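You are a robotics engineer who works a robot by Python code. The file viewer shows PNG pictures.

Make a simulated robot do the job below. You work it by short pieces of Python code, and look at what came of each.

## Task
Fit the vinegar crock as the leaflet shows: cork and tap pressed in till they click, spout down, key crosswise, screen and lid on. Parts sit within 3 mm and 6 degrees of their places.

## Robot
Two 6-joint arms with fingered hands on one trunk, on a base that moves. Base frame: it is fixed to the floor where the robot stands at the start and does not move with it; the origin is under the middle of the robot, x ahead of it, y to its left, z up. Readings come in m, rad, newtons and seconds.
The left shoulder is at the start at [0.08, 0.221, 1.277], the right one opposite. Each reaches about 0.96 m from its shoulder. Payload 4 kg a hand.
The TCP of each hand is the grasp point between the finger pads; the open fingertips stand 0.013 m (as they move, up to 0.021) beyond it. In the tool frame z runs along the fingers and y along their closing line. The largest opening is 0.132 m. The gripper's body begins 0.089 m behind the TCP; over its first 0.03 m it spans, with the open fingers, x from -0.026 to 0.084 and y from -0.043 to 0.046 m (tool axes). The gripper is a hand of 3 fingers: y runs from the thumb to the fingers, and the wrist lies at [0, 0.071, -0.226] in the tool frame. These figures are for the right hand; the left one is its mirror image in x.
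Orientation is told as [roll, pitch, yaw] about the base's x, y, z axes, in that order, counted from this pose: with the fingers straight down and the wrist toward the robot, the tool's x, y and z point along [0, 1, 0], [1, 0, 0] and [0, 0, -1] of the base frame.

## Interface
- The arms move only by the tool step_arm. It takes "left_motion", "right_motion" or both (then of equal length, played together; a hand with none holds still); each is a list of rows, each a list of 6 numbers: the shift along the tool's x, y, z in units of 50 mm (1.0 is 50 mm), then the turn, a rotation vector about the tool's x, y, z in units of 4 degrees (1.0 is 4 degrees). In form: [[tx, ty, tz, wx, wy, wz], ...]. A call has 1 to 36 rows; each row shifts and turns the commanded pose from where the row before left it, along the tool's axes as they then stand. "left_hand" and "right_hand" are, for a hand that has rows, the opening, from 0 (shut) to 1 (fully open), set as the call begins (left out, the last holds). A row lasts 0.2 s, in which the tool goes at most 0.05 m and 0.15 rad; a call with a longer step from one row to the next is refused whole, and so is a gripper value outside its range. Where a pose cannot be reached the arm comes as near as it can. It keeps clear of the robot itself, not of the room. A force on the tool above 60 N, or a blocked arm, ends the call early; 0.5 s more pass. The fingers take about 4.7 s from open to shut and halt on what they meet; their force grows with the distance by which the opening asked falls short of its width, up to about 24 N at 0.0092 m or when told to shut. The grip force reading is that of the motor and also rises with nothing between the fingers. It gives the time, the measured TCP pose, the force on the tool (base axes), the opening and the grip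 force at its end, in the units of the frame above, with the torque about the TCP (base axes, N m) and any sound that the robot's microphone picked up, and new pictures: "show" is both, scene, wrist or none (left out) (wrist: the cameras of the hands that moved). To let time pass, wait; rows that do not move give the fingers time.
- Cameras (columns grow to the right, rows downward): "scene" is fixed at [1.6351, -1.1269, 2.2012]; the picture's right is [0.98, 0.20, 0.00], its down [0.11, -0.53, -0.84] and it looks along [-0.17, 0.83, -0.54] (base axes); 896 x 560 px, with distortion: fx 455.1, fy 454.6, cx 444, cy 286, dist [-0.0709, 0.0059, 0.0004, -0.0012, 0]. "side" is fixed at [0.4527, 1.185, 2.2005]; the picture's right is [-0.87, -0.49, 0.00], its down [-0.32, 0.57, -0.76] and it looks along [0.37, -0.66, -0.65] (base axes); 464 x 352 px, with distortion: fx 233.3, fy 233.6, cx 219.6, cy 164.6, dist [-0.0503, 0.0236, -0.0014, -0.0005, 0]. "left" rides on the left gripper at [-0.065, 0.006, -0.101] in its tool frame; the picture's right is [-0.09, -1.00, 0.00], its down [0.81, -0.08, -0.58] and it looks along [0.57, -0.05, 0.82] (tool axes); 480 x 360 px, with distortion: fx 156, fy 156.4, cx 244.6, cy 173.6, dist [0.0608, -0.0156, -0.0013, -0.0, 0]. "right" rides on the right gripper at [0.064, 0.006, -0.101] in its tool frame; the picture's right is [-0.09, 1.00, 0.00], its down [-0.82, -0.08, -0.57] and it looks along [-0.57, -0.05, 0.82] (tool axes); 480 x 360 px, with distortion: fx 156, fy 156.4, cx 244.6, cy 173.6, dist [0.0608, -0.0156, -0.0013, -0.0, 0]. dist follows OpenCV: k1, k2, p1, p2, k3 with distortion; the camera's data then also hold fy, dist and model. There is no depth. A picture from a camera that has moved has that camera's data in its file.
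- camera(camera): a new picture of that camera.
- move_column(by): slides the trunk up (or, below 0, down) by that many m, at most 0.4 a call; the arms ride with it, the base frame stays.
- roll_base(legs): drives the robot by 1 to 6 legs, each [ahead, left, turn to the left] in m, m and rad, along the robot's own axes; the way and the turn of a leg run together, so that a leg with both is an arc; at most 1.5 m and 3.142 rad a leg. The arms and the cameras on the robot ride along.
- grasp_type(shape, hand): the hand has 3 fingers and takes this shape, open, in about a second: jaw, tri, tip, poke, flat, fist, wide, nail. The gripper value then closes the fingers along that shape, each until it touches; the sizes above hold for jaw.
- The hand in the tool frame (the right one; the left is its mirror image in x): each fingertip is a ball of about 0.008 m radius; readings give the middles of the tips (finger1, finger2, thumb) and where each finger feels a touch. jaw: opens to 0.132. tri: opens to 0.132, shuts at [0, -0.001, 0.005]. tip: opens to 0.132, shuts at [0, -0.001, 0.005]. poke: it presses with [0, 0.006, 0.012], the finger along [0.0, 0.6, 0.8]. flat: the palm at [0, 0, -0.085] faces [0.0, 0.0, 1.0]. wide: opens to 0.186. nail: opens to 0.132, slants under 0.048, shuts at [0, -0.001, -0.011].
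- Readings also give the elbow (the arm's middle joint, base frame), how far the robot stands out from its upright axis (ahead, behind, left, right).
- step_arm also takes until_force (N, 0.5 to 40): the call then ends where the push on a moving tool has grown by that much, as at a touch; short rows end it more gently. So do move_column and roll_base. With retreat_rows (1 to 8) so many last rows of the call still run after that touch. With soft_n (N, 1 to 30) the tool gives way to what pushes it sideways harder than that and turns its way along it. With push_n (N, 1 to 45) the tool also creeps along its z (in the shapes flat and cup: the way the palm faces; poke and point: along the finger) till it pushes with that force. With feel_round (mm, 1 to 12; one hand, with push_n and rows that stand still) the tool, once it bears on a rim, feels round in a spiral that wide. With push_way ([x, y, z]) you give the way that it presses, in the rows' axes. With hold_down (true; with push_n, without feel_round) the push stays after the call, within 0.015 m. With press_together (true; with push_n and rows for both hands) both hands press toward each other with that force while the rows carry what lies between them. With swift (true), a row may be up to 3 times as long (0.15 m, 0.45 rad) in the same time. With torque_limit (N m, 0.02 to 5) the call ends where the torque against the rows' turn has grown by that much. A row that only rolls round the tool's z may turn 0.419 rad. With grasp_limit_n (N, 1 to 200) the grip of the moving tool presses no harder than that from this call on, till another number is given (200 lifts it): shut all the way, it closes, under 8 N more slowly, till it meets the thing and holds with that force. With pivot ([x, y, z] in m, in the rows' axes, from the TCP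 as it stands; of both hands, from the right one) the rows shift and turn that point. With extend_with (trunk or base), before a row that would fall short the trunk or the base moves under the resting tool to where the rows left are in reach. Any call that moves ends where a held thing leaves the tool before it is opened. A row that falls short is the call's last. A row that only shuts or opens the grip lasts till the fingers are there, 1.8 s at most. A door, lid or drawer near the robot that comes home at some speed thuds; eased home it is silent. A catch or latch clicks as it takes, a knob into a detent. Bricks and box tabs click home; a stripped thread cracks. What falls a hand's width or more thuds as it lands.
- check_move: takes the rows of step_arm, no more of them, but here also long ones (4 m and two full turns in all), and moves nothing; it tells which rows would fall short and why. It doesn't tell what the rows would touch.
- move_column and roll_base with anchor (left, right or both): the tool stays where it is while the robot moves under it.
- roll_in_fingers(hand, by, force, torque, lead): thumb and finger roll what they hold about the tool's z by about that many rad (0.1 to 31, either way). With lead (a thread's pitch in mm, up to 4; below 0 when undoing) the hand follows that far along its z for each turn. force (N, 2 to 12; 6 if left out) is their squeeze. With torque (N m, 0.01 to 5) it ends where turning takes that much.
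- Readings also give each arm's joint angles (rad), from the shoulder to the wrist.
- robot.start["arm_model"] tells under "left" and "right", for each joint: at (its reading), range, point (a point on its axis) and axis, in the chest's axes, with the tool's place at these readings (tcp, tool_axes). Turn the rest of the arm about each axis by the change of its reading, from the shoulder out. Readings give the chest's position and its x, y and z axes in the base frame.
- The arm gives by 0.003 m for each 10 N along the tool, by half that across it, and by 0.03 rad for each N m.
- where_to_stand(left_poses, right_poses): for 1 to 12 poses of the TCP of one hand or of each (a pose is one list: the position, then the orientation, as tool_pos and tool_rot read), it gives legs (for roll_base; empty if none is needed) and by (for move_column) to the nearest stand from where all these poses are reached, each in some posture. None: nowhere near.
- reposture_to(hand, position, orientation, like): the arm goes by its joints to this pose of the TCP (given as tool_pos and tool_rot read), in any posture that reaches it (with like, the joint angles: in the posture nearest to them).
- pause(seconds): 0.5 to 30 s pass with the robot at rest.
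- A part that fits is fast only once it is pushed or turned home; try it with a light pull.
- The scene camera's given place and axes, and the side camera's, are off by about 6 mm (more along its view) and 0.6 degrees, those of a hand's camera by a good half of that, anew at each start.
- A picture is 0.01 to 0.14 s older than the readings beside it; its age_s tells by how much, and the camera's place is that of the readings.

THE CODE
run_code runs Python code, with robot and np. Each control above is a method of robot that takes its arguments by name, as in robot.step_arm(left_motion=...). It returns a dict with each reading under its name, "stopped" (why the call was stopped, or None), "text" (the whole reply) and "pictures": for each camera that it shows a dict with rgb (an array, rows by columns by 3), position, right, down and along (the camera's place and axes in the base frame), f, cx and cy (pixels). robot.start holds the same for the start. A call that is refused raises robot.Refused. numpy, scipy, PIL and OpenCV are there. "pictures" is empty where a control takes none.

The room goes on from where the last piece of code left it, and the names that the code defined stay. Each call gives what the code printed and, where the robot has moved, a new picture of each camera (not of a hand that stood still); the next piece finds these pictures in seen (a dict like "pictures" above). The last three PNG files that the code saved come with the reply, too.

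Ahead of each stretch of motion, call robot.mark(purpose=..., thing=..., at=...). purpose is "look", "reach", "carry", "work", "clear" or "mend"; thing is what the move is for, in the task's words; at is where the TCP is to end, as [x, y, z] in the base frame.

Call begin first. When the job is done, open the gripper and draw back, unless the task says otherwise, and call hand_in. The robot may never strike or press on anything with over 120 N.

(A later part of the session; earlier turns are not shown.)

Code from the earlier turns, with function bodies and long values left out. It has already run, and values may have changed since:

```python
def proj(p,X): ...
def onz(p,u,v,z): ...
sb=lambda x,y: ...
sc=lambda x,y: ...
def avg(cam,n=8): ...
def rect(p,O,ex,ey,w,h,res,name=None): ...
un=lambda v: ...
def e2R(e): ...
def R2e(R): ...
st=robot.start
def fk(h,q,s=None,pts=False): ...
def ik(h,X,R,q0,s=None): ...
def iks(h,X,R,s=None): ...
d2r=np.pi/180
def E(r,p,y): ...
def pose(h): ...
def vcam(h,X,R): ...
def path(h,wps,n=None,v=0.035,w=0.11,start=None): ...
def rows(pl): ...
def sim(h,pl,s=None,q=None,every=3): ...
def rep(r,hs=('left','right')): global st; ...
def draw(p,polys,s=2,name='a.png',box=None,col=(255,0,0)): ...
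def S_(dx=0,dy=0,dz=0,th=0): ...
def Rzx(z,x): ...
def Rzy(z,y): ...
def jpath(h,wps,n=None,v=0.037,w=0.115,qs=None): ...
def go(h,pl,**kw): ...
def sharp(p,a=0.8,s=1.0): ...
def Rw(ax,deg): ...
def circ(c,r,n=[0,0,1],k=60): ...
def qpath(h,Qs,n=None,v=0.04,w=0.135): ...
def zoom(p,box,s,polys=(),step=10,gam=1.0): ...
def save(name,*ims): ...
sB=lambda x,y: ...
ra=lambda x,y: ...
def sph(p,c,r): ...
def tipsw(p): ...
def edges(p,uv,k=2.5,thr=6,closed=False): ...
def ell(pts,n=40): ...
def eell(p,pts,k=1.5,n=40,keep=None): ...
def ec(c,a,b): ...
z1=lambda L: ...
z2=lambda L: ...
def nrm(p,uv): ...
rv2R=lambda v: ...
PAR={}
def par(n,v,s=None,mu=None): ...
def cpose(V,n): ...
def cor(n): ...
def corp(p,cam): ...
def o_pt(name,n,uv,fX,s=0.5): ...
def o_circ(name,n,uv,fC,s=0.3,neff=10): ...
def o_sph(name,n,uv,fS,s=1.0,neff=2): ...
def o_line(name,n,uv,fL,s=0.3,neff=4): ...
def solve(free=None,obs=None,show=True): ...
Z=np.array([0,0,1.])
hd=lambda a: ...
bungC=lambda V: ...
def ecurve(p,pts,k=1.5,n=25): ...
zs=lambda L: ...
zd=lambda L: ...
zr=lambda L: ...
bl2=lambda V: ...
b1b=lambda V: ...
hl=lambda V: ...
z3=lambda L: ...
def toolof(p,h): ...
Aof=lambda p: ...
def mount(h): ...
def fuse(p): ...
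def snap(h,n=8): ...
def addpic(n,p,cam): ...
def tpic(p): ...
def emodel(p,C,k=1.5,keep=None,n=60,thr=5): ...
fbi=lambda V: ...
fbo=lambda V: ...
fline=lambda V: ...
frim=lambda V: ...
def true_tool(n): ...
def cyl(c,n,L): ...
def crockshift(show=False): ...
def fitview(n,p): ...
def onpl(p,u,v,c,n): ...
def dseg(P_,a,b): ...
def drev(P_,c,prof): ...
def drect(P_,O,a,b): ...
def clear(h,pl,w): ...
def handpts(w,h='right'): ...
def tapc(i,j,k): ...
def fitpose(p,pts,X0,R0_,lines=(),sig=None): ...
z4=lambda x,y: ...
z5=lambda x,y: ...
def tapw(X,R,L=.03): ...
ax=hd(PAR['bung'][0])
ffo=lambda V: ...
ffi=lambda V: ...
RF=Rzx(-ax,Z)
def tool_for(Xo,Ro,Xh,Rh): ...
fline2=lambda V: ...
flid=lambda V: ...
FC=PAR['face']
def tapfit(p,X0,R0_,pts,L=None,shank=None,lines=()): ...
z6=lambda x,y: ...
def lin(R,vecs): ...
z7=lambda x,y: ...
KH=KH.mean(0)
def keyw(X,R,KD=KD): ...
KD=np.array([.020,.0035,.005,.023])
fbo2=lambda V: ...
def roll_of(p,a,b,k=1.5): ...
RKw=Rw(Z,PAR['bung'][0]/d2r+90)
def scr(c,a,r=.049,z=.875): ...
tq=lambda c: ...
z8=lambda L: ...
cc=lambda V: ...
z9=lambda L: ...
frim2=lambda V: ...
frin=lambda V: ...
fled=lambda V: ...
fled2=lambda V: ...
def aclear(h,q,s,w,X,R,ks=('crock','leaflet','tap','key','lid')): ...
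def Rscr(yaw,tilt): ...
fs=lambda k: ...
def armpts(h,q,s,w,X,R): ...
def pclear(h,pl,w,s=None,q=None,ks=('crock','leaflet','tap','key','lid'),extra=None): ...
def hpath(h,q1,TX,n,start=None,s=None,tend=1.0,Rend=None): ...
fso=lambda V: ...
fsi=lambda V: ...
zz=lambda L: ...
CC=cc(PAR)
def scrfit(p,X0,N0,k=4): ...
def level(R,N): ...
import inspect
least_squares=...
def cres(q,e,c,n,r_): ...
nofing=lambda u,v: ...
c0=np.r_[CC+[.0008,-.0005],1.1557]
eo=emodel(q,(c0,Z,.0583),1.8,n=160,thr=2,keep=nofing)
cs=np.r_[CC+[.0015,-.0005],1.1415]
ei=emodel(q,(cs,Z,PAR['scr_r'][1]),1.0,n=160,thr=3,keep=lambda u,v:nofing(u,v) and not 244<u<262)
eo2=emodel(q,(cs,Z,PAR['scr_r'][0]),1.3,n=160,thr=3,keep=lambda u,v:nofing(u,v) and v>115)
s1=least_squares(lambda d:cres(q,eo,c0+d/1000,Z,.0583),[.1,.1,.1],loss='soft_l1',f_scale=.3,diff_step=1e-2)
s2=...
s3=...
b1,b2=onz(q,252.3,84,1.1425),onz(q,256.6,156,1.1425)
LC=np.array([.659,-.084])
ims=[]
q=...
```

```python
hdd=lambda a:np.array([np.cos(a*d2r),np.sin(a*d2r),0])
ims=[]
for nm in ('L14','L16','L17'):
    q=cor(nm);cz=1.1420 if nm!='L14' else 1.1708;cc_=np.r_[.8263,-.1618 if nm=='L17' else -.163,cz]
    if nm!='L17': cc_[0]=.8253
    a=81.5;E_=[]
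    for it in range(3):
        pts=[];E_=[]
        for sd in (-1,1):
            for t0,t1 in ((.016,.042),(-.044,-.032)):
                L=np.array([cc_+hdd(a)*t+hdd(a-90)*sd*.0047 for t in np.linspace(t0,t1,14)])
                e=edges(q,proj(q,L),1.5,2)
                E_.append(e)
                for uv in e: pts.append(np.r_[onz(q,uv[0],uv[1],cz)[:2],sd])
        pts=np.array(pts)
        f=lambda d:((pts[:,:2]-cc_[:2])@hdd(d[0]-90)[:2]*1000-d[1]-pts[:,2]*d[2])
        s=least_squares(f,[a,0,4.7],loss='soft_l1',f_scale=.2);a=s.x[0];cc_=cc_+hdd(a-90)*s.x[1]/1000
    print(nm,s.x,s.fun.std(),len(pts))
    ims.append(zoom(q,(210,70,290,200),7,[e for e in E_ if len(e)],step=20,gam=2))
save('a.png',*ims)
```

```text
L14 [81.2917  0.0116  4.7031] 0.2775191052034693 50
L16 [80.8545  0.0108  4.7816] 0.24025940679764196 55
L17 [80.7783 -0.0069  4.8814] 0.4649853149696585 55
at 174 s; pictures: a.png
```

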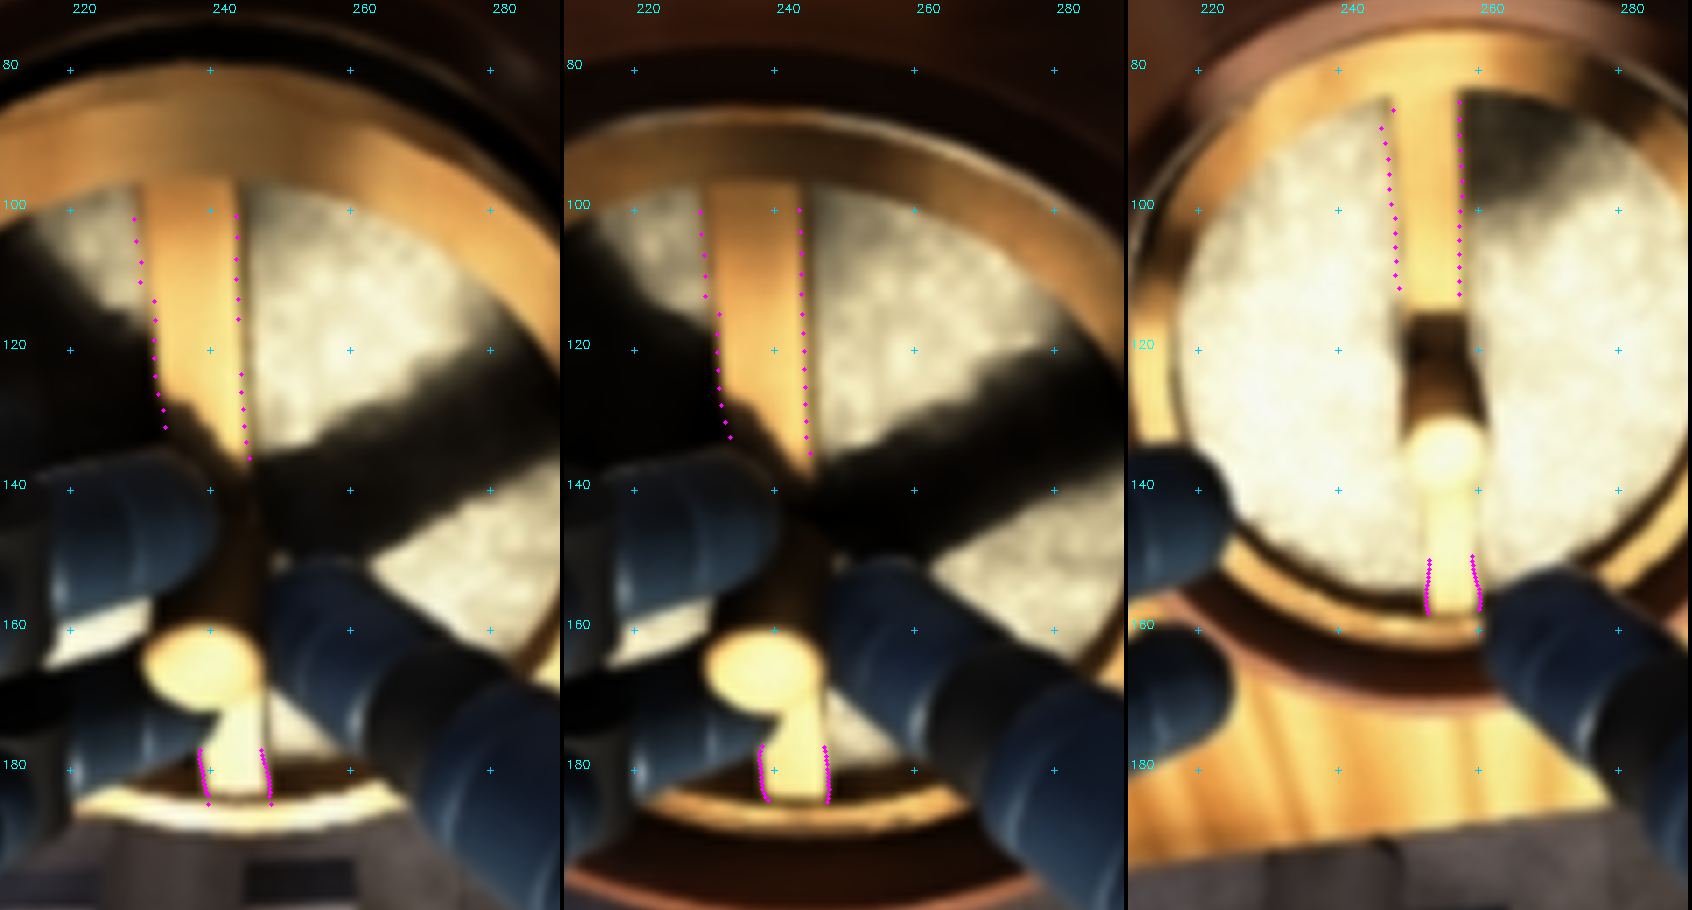

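```python
RL=Rscr(154,3)
Xg=np.r_[LC,.916];Xpre=Xg+[0.001,.004,.045]
pl=path('left',[(np.array([.73,-.09,1.195]),Rscr(157,4)),(np.array([.668,-.062,1.11]),RL),(Xpre+[0,.006,.05],RL),(Xpre,RL)],v=.03)
pclear('left',pl,.055);pclear('left',[(Xg,RL)],.055)
robot.mark(purpose='reach',thing='lid',at=list(Xg))
r=go('left',pl,left_hand=.42)
Lp18=snap('left');addpic('L18',Lp18,'left');q=cor('L18')
def lidw(c,z0=.8866,n=Z):
    c=np.r_[c[:2],z0] if len(c)==2 else np.array(c)
    return [circ(c,.0635,n),circ(c+n*(.925-.8866),.0155,n),circ(c+n*(.915-.8866),.0155,n),circ(c+n*(.902-.8866),.0115,n)]
save('a.png',zoom(q,(150,30,340,290),3.5,lidw(LC)+keyw(KH,RKw,KD)+tapw(FC,RF),step=20),zoom(q,(180,50,300,180),7,[],step=20))
```

```text
{'crock': (0.03, 15), 'leaflet': (0.038, 14), 'tap': (0.022, 16), 'key': (0.027, 16), 'lid': (0.031, 16)} ik err 0.000 q end [ 0.39  0.11  1.89  0.5  -1.5   2.48]
{'crock': (0.026, 0), 'leaflet': (0.047, 0), 'tap': (0.025, 0), 'key': (0.014, 0), 'lid': (0.006, 0)} ik err 0.000 q end [ 0.38  0.08  1.79  0.5  -1.38  2.43]
t 177.5 stopped: None
left [ 0.6608 -0.0793  0.9642] [  3.   -0.1 154.2] F [0.1, -0.3, -0.5] T [0.01, -0.04, 0.01] w 0.0548 gf 0.0 q [0.389, 0.115, 0.0, 1.895, 0.499, -1.508, 2.485]
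  left joints allow a turn about the tool's z of : [0.873, -0.524]
at 178 s; pictures: scene, left, side, a.png
```

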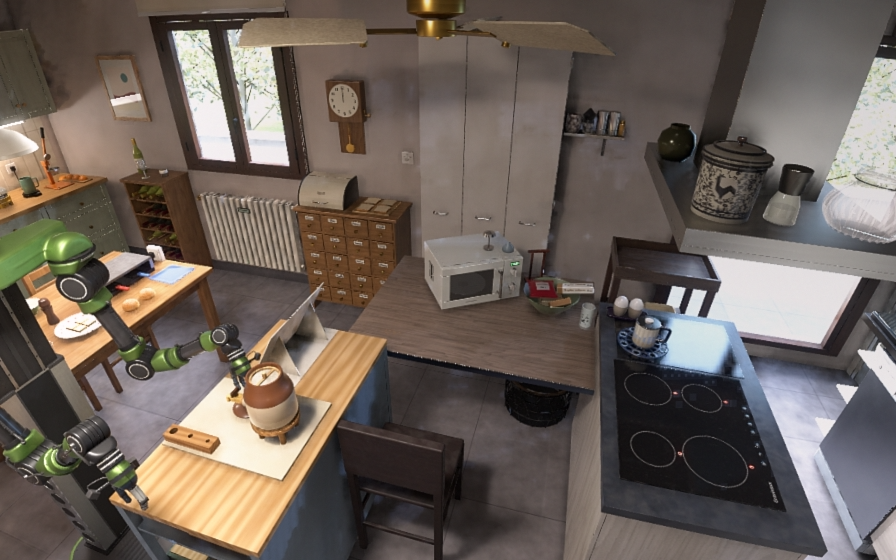

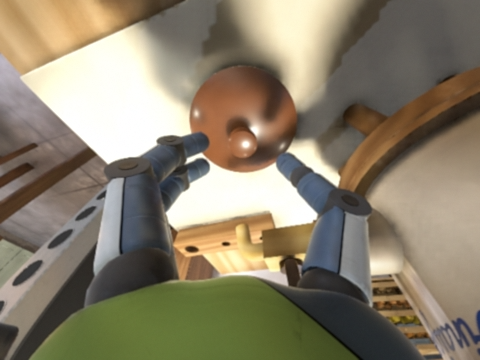

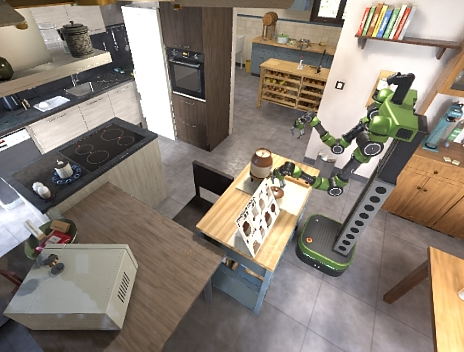

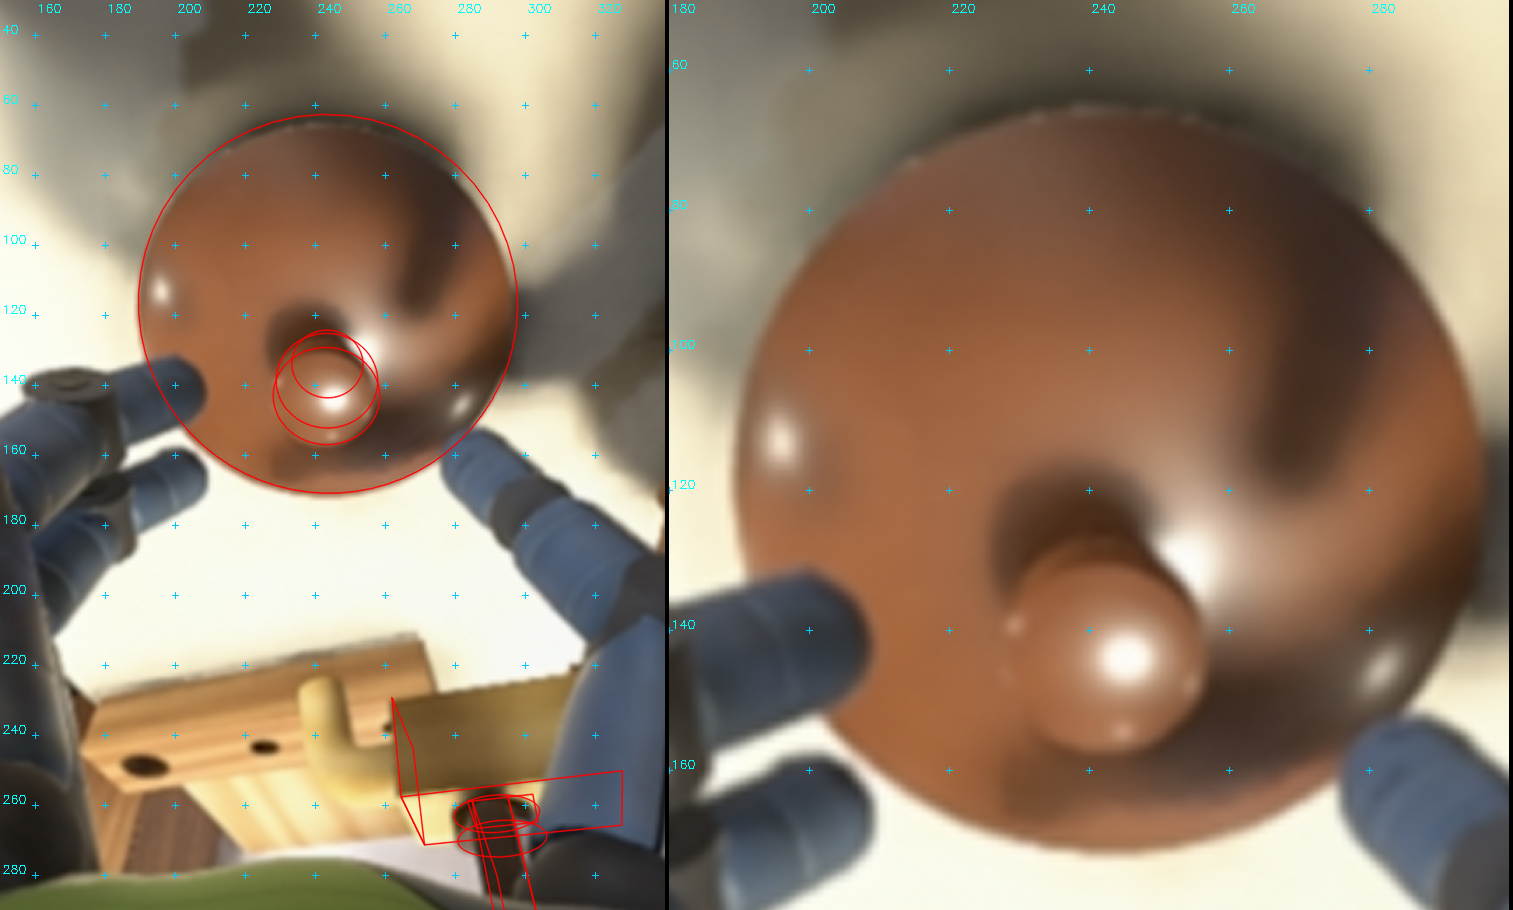

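```python
q18=cor('L18');q17=cor('L17');q14=cor('L14')
c=np.array([.6585,-.085,.8866]);rl=.0625
for it in range(2):
    e18=emodel(q18,(c,Z,rl),2,n=120,thr=6,keep=lambda u,v:v>76 and not(u<208 and v>128) and not(u>273 and v>148))
    e17=emodel(q17,(c,Z,rl),2,n=80,thr=6,keep=lambda u,v:v>26 and u<192)
    e14=emodel(q14,(c,Z,rl),2,n=80,thr=6,keep=lambda u,v:v>5 and u<176)
    s=least_squares(lambda d:np.concatenate([cres(q_,e_,d[:3]/1000,Z,d[3]/1000) for q_,e_ in((q18,e18),(q17,e17),(q14,e14))]),np.r_[c,rl]*1000,loss='soft_l1',f_scale=.3)
    c=s.x[:3]/1000;rl=s.x[3]/1000;print(c,rl,s.fun.std())
s=least_squares(lambda d:cres(q18,e18,np.r_[d[:2]/1000,.8866],Z,d[2]/1000),np.r_[c[:2],rl]*1000,loss='soft_l1',f_scale=.3);print(s.x,s.fun.std())
LC2=s.x[:2]/1000;RLID=s.x[2]/1000
ek=emodel(q18,(np.r_[LC2,.925],Z,.0145),2,n=50,thr=3)
s=least_squares(lambda d:cres(q18,ek,np.r_[LC2,d[0]/1000],Z,d[1]/1000),[925,14.5],loss='soft_l1',f_scale=.3);print(s.x,s.fun.std());ZK,RK=s.x/1000
save('a.png',zoom(q18,(180,50,300,180),7,[e18,ek,circ(np.r_[LC2,.8866],RLID),circ(np.r_[LC2,ZK],RK),circ(np.r_[LC2,.916],RK)],step=20))
print(st['left_fingertips'])
```

```text
[ 0.6577 -0.0855  0.887 ] 0.06291898326905851 0.3983566739628303
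[ 0.6577 -0.0855  0.887 ] 0.0629417677455281 0.39450952008165213
[657.2475 -85.8241  63.3245] 0.24246427358099298
[922.4556  15.0199] 0.4428441784758973
[[-0.0118, 0.0347, 0.0044], [0.0122, 0.0359, 0.0051], [-0.0001, -0.0359, 0.0043]]
at 178 s; pictures: a.png
```

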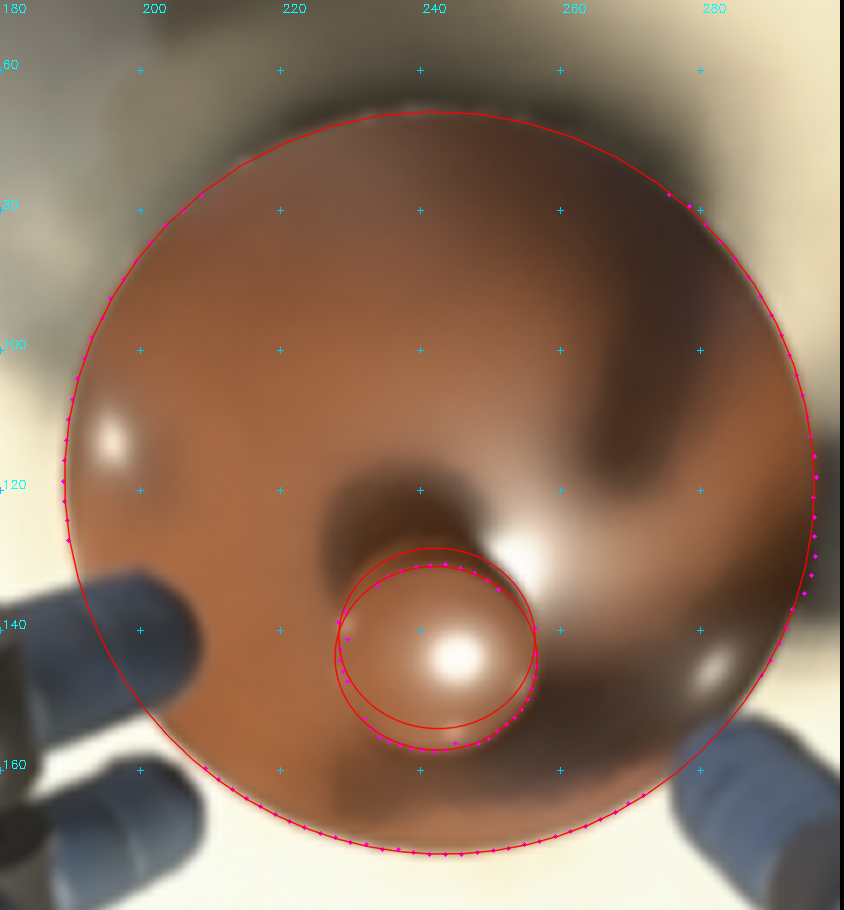

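```python
LC=np.array([.6574,-.0857])
Xg=np.r_[LC,.9112]-RL@np.array([0,.002,.0047])
pl=path('left',[(Xg,RL)],n=9,start=Lp18['tool'])
pclear('left',pl,.05)
r=go('left',pl,until_force=3,left_hand=.37)
Lp19=snap('left');addpic('L19',Lp19,'left');q=cor('L19');print(Xg,Lp19['tool'][0])
def lidw(c,n=Z):
    c=np.r_[c[:2],.8868] if len(c)==2 else np.array(c)
    return [circ(c,.0631,n),circ(c+n*(.9225-.8868),.015,n)]
save('a.png',zoom(q,(150,50,340,250),4.5,lidw(LC),step=20),zoom(q,(190,110,300,220),8,[],step=20,gam=.8))
```

```text
{'crock': (0.027, 7), 'leaflet': (0.04, 0), 'tap': (0.021, 3), 'key': (0.012, 8), 'lid': (0.005, 9)} ik err 0.000 q end [ 0.37  0.08  1.79  0.5  -1.38  2.43]
t 180.2 stopped: None
left [ 0.658  -0.0868  0.915 ] [  2.9   0.3 154.1] F [-0.3, 0.4, 0.4] T [0.01, 0.05, -0.02] w 0.0491 gf 0.1 q [0.374, 0.066, 0.0, 1.808, 0.503, -1.374, 2.429]
  left_touch : [[-0.014, 0.0327, 0.0145], None, None]
  left joints allow a turn about the tool's z of : [1.047, -0.524]
[ 0.6593 -0.0864  0.9159] [ 0.6583 -0.0877  0.915 ]
at 180 s; pictures: scene, left, side, a.png
```

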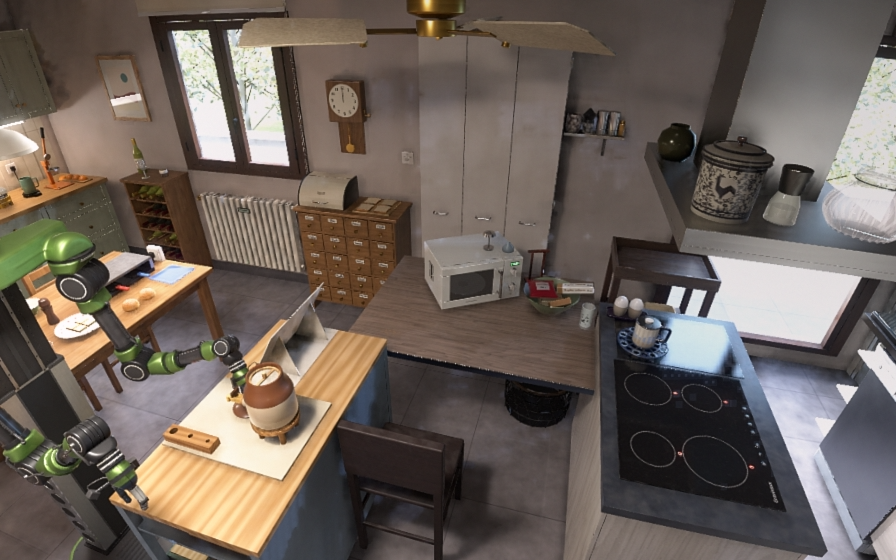

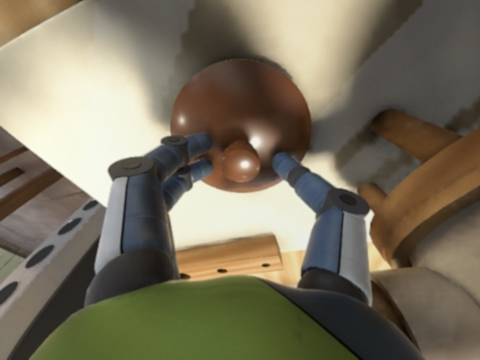

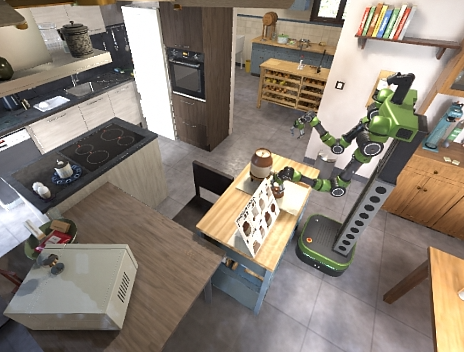

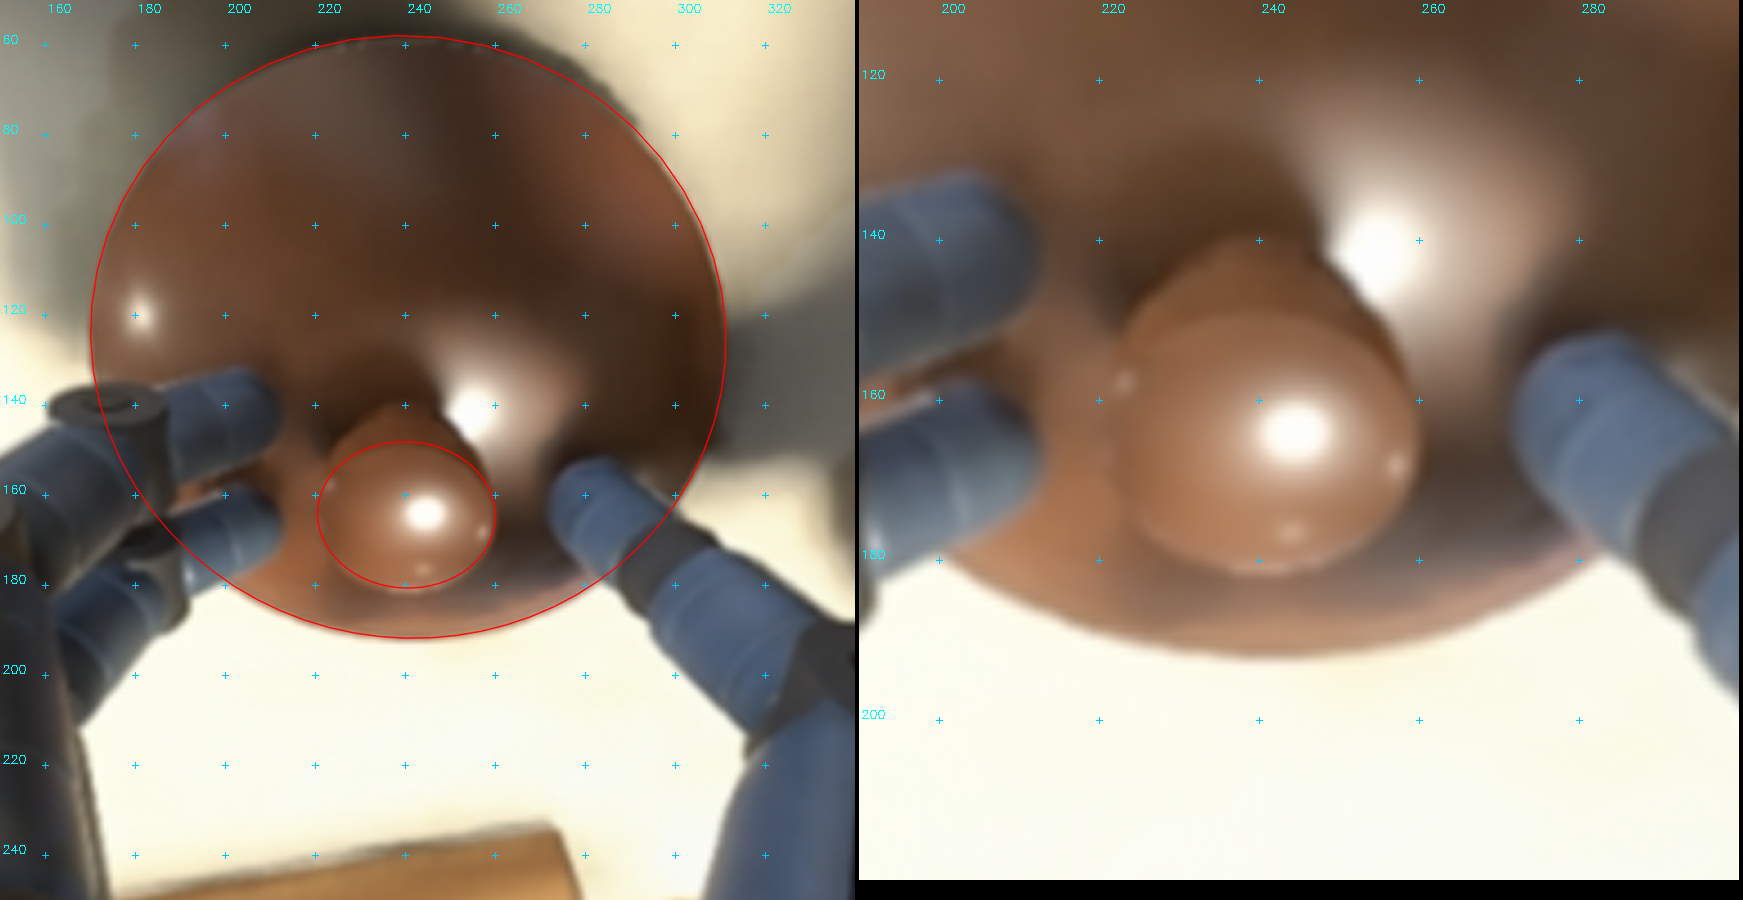

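```python
X,R=Lp19['tool']
def lidfit(p,X0,N0,k=3,kk2=2):
    q=corp(tpic(p),'left');c=np.array(X0,float);n=un(N0)
    fing=lambda u,v:(u<216 and v>128) or (u>266 and v>148 and v>148+(u-285)*.9)
    for kk in (k,1.5,1.2):
        e=emodel(q,(c,n,.0631),kk,n=160,thr=5,keep=lambda u,v:not fing(u,v))
        e2=emodel(q,(c+n*HK,n,RK),min(kk,kk2),n=50,thr=3,keep=lambda u,v:228<u<252)
        if len(e2)<3: e2=np.zeros((0,2))
        nf=lambda d:rv2R(np.r_[d[3:5]/100,0])@n
        s=least_squares(lambda d:np.r_[cres(q,e,c+d[:3]/1000,nf(d),.0631),cres(q,e2,c+d[:3]/1000+nf(d)*HK,nf(d),RK) if len(e2) else []],[.01]*5,loss='soft_l1',f_scale=.3)
        c=c+s.x[:3]/1000;n=nf(s.x)
    print('lidfit rms',s.fun.std().round(2),len(e),len(e2))
    return c,n,zoom(q,(150,40,340,230),4.5,[circ(c,.0631,n),circ(c+n*HK,RK,n),e]+([e2] if len(e2) else []),step=20)
HK=.9225-.8868
Xl0,Nl0,im=lidfit(Lp19,R.T@(np.r_[LC,.8868]-X),R.T@Z);print(Xl0,Nl0,'knob in tool',Xl0+Nl0*.026,'world',X+R@Xl0,R@Nl0)
kt=Xl0+Nl0*.026
d=R@np.r_[kt[0],kt[1]-.002,0];d[2]=.003;print(d)
r=rep(robot.step_arm(left_motion=lin(R,[d/2,d/2]+[[0,0,0]]*7),left_hand=0,grasp_limit_n=14),('left',))
print(st['left_fingertips'])
Lp20=snap('left');X,R=Lp20['tool']
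Xl1,Nl1,im2=lidfit(Lp20,R.T@(np.r_[LC,.8868]-X),R.T@Z);print(Xl1,Nl1,'world',X+R@Xl1,R@Nl1)
save('a.png',im,im2)
```

```text
lidfit rms 0.24 101 21
[-0.0023  0.0018  0.0275] [ 0.0492 -0.0018 -0.9988] knob in tool [-0.001   0.0018  0.0015] world [ 0.6571 -0.0861  0.8874] [-0.0012  0.001   1.    ]
[0.0006 0.0008 0.003 ]
t 182.3 stopped: None
left [ 0.66   -0.0867  0.9172] [  2.8   0.2 154.1] F [-0.5, 0.9, -0.2] T [0.03, 0.02, 0.01] w 0.0243 gf 11.0 q [0.375, 0.07, 0.0, 1.81, 0.501, -1.377, 2.429]
  left_mean force : [-0.1, 0.05, 0.15]
  left_touch : [[-0.0077, 0.0145, 0.0066], [0.0081, 0.0131, 0.0054], [-0.0001, -0.0132, 0.0025]]
  right_mean force : [0.11, -0.05, 0.13]
  left joints allow a turn about the tool's z of : [1.047, -0.524]
[[-0.0118, 0.0186, 0.0042], [0.0115, 0.0178, 0.005], [-0.0001, -0.0196, 0.0027]]
lidfit rms 0.26 106 21
[-0.0019  0.0007  0.0286] [ 0.0482  0.0004 -0.9988] world [ 0.6591 -0.0866  0.8885] [-0.0029  0.0015  1.    ]
at 182 s; pictures: scene, left, side, a.png
```

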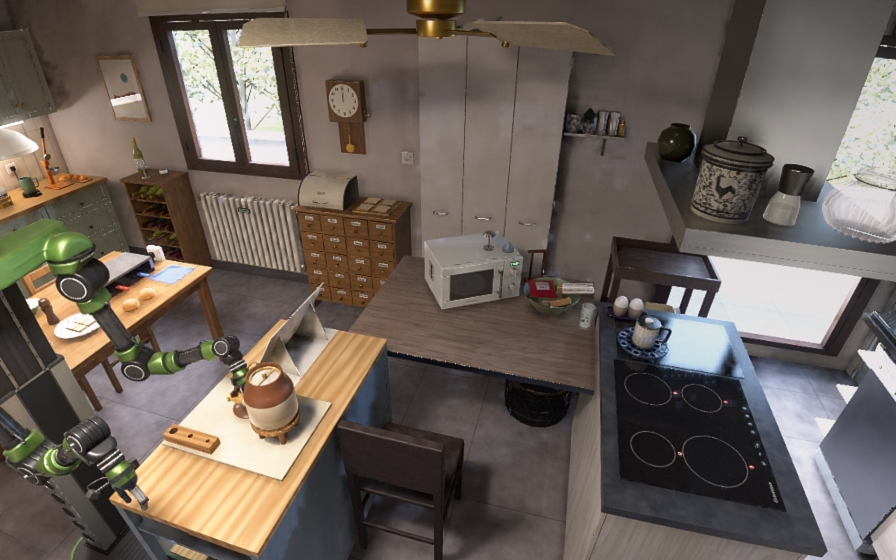

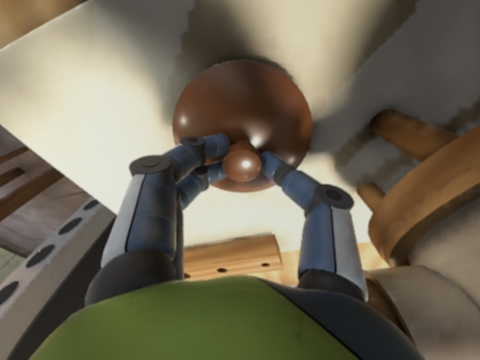

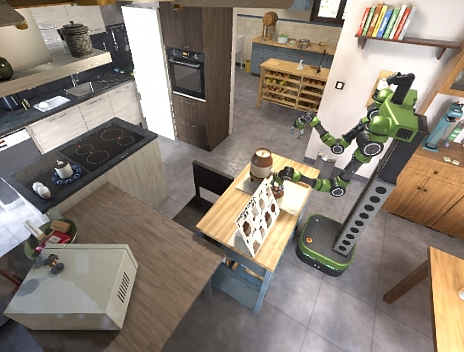

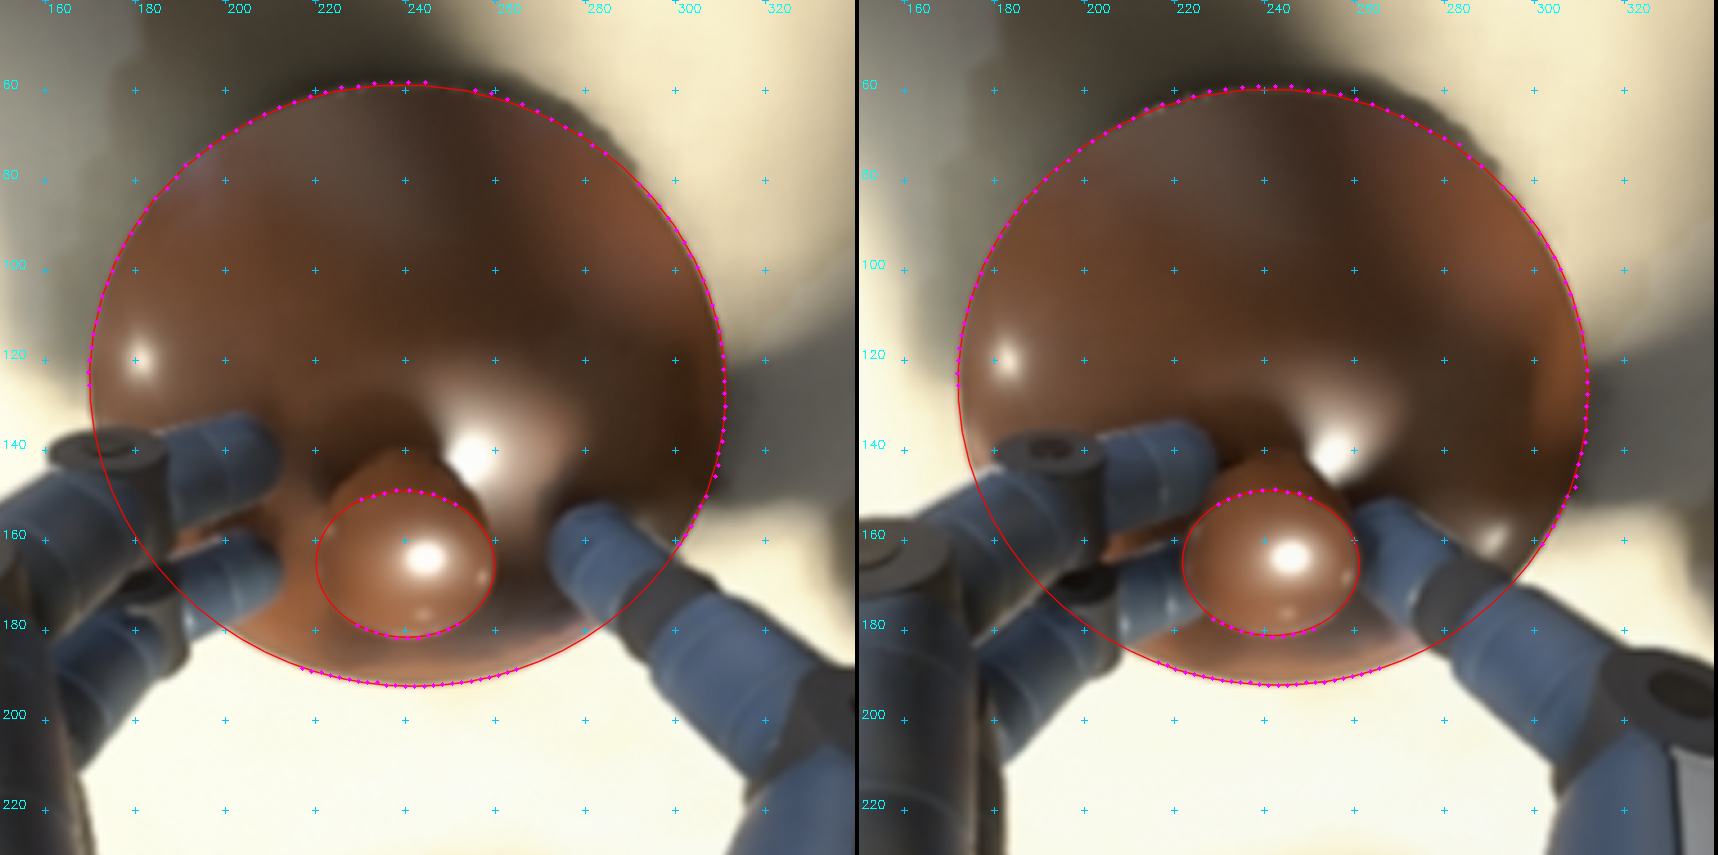

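```python
ex=np.vstack([np.c_[circ(Xl1,.06,Nl1,k=36),np.full(len(circ(Xl1,.06,Nl1,k=36)),.004)],np.c_[circ(Xl1-Nl1*.011,.05,Nl1,k=36),np.full(len(circ(Xl1,.06,Nl1,k=36)),.003)]])
X,R=Lp20['tool']
CC2=CC+[.0008,-.0012]
Xov=np.r_[CC2,1.19]-R@Xl1
for (x1,y1) in ((.645,-.045),(.63,-.05),(.64,-.05),(.62,-.055),(.655,-.045),(.61,-.055)):
    wps=[(X+[-.002,.006,.015],R),(np.array([x1,y1,.975]),R),(np.array([x1+.008,y1,1.09]),R),(np.array([.71,-.08,1.205]),R),(Xov+[-.04,.03,.008],R),(Xov,R)]
    pl=path('left',wps,v=.022,start=(X,R));print(x1,y1,len(pl))
    pclear('left',pl,.025,ks=('crock','leaflet','tap','key','boss'),extra=ex)
```

```text
0.645 -0.045 26
{'crock': (0.018, 18), 'leaflet': (0.013, 5), 'tap': (0.022, 0), 'key': (0.011, 0), 'boss': (0.023, 0)} ik err 0.000 q end [ 0.15  0.8   1.6   0.38 -1.78  2.83]
0.63 -0.05 26
{'crock': (0.018, 18), 'leaflet': (0.023, 4), 'tap': (0.022, 0), 'key': (0.011, 0), 'boss': (0.023, 0)} ik err 0.000 q end [ 0.15  0.8   1.6   0.38 -1.78  2.83]
0.64 -0.05 26
{'crock': (0.018, 18), 'leaflet': (0.02, 4), 'tap': (0.022, 0), 'key': (0.011, 0), 'boss': (0.023, 0)} ik err 0.000 q end [ 0.15  0.8   1.6   0.38 -1.78  2.83]
0.62 -0.055 26
{'crock': (0.018, 18), 'leaflet': (0.029, 4), 'tap': (0.022, 0), 'key': (0.011, 0), 'boss': (0.023, 0)} ik err 0.000 q end [ 0.15  0.8   1.6   0.38 -1.78  2.83]
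0.655 -0.045 26
{'crock': (0.018, 18), 'leaflet': (0.009, 5), 'tap': (0.022, 0), 'key': (0.011, 0), 'boss': (0.023, 0)} ik err 0.000 q end [ 0.15  0.8   1.6   0.38 -1.78  2.83]
0.61 -0.055 27
{'crock': (0.018, 19), 'leaflet': (0.031, 4), 'tap': (0.022, 0), 'key': (0.011, 0), 'boss': (0.023, 0)} ik err 0.000 q end [ 0.15  0.8   1.6   0.38 -1.78  2.83]
at 182 s; pictures: none, as the robot has not moved
```

```python
X1=np.array([.622,-.048,.965])
wps2=[(np.array([.63,-.045,1.09]),R),(np.array([.70,-.072,1.205]),R),(Xov+[-.045,.033,.016],R),(Xov,R)]
pl2=path('left',wps2,v=.022,start=(X1,R));pclear('left',pl2,.025,ks=('crock','leaflet','tap','key','boss'),extra=ex)
pl=path('left',[(X+[-.002,.005,.014],R),(X1,R)],n=9,start=(X,R));pclear('left',pl[2:],.025,ks=('crock','leaflet','tap','key','boss'),extra=ex)
robot.mark(purpose='carry',thing='lid',at=list(np.r_[CC2,1.158]-R@Xl1))
r=go('left',pl)
Lp21=snap('left');X,R=Lp21['tool'];addpic('L21',Lp21,'left')
Xl2,Nl2,im2=lidfit(Lp21,Xl1,Nl1);print(Xl2,Nl2,'world',X+R@Xl2,R@Nl2)
save('a.png',im2,zoom(cor('L21'),(230,170,400,300),6,keyw(KH,RKw,KD)+tapw(FC,RF),step=20))
```

```text
{'crock': (0.02, 23), 'leaflet': (0.026, 0), 'tap': (0.033, 3), 'key': (0.033, 6), 'boss': (0.058, 4)} ik err 0.002 q end [ 0.15  0.8   1.6   0.38 -1.78  2.83]
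{'crock': (0.037, 0), 'leaflet': (0.025, 5), 'tap': (0.025, 0), 'key': (0.014, 0), 'boss': (0.024, 0)} ik err 0.000 q end [ 0.5   0.06  1.97  0.55 -1.56  2.4 ]
t 184.6 stopped: None
left [ 0.6214 -0.047   0.9645] [  2.9   0.3 154. ] F [0.1, 0.1, -2.4] T [-0.03, 0.0, -0.01] w 0.0242 gf 13.7 q [0.504, 0.049, 0.0, 1.977, 0.555, -1.564, 2.402]
  left_touch : [[-0.008, 0.0146, 0.0053], [0.0079, 0.0126, 0.0049], [0.0, -0.0134, 0.0034]]
  left joints allow a turn about the tool's z of : [0.698, -0.524]
lidfit rms 0.24 108 20
[-0.0015  0.0004  0.0287] [ 0.0396  0.0248 -0.9989] world [ 0.6209 -0.0473  0.9359] [-0.022   0.0216  0.9995]
at 185 s; pictures: scene, left, side, a.png
```

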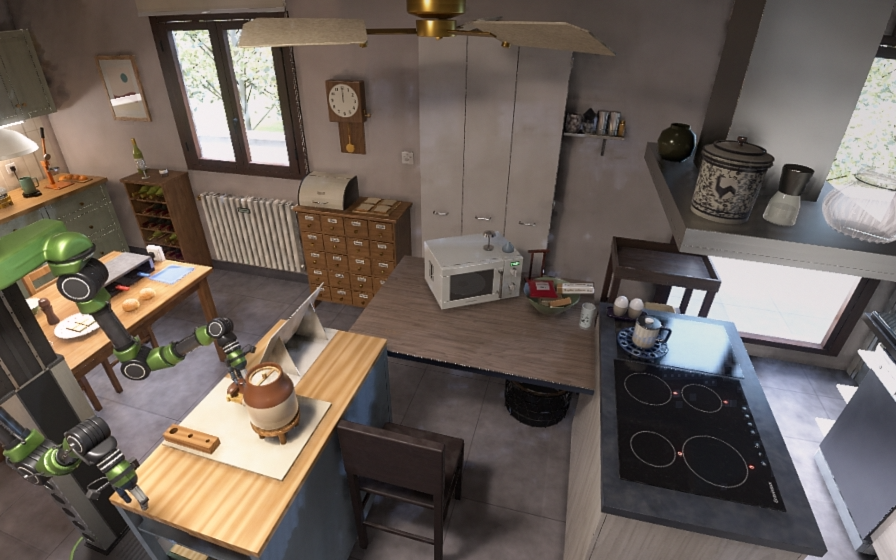

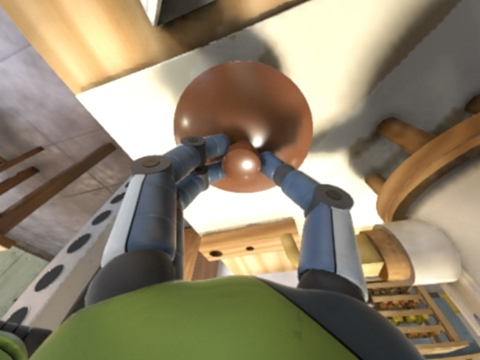

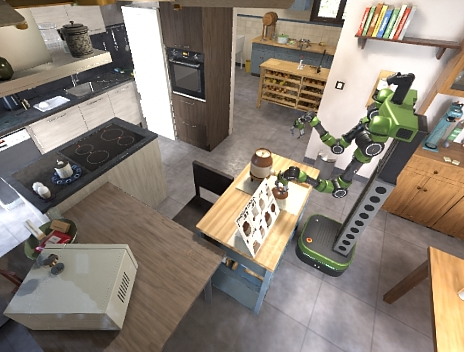

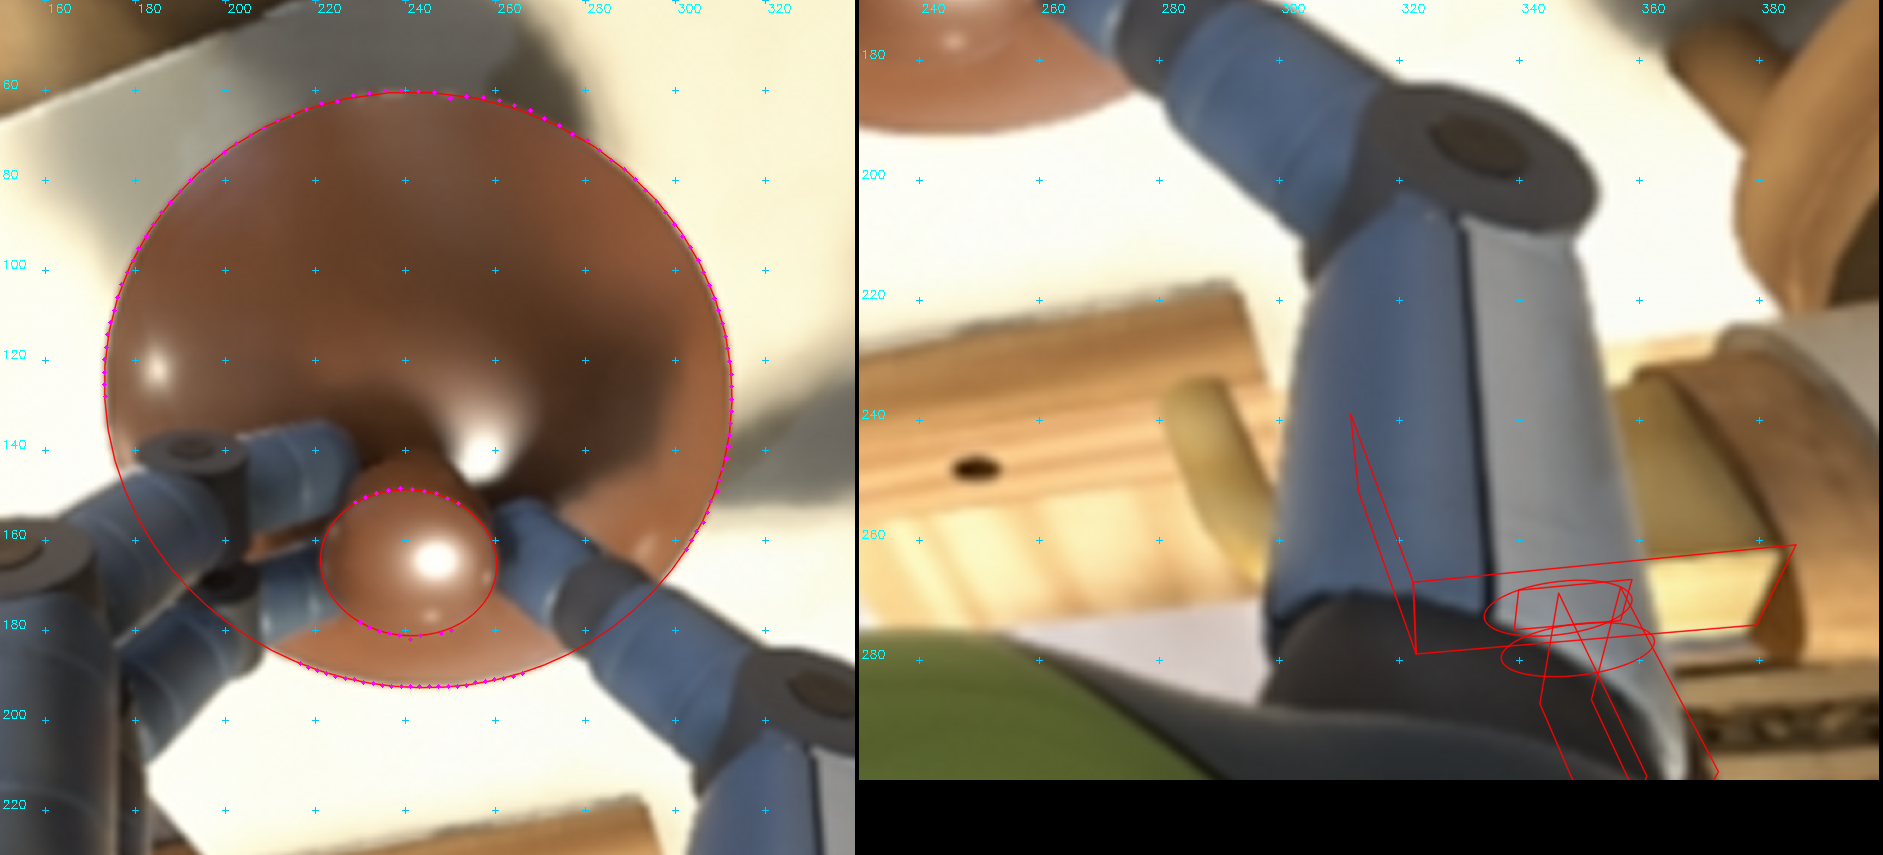

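```python
ims=[]
for nm in ('L15','L16','L17'):
    q=cor(nm);c=np.r_[CC2,1.1557];r_=.0583
    kp=(lambda u,v:not((u<215 and v>148) or (u>280 and v>172))) if nm!='L17' else nofing
    for it in range(2):
        e=emodel(q,(c,Z,r_),2,n=160,thr=2.5,keep=kp)
        s=least_squares(lambda d:cres(q,e,np.r_[d[:2]/1000,1.1557],Z,d[2]/1000),np.r_[c[:2],r_]*1000,loss='soft_l1',f_scale=.3);c=np.r_[s.x[:2]/1000,1.1557];r_=s.x[2]/1000
    print(nm,c[:2]-CC,r_,s.fun.std().round(2),len(e));ims.append(zoom(q,(150,55,330,215),3.4,[e],step=20))
save('b.png',*ims)
R3=level(R,Nl2);Xov=np.r_[CC2,1.186]-R3@Xl2
wps2=[(np.array([.632,-.045,1.09]),R),(np.array([.715,-.072,1.205]),R3),(Xov+[-.04,.03,.02],R3),(Xov,R3)]
pl2=path('left',wps2,v=.024,start=(X,R));pclear('left',pl2,.025,ks=('crock','leaflet','tap','key','boss'),extra=ex)
r=go('left',pl2)
if r:
    Lp22=snap('left');X,R=Lp22['tool'];addpic('L22',Lp22,'left')
    Xl3,Nl3,im2=lidfit(Lp22,Xl2,Nl2,k=1.5);print(Xl3,Nl3,'world',X+R@Xl3-np.r_[CC,0],R@Nl3)
    save('a.png',im2,zoom(cor('L22'),(120,0,340,220),4,keyw(KH,RKw,KD)+tapw(FC,RF)+[circ(np.r_[CC2,1.1557],.0583)],step=20))
```

```text
L15 [ 0.0005 -0.0022] 0.05915428445892621 0.8 100
L16 [ 0.0005 -0.002 ] 0.05902668024199175 0.71 96
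L17 [ 0.0008 -0.0018] 0.05938380950739603 0.55 97
{'crock': (0.015, 21), 'leaflet': (0.026, 0), 'tap': (0.032, 4), 'key': (0.033, 5), 'boss': (0.058, 4)} ik err 0.000 q end [ 0.14  0.81  1.58  0.36 -1.79  2.82]
t 189.4 stopped: None
left [ 0.8275 -0.161   1.2148] [  2.3  -1.2 154. ] F [0.3, 1.1, -2.3] T [0.0, 0.05, 0.01] w 0.0239 gf 14.6 q [0.143, 0.808, 0.0, 1.6, 0.36, -1.796, 2.82]
  left_touch : [[-0.008, 0.0141, 0.0048], [0.0077, 0.0125, 0.0046], [0.0004, -0.0143, 0.0026]]
  left joints allow a turn about the tool's z of : [0.698, -0.175]
lidfit rms 0.27 98 16
[-0.0014  0.0002  0.0289] [ 0.0365  0.0191 -0.9992] world [0.0015 0.0001 1.1857] [0.0044 0.0015 1.    ]
at 189 s; pictures: scene, left, side, b.png, a.png
```

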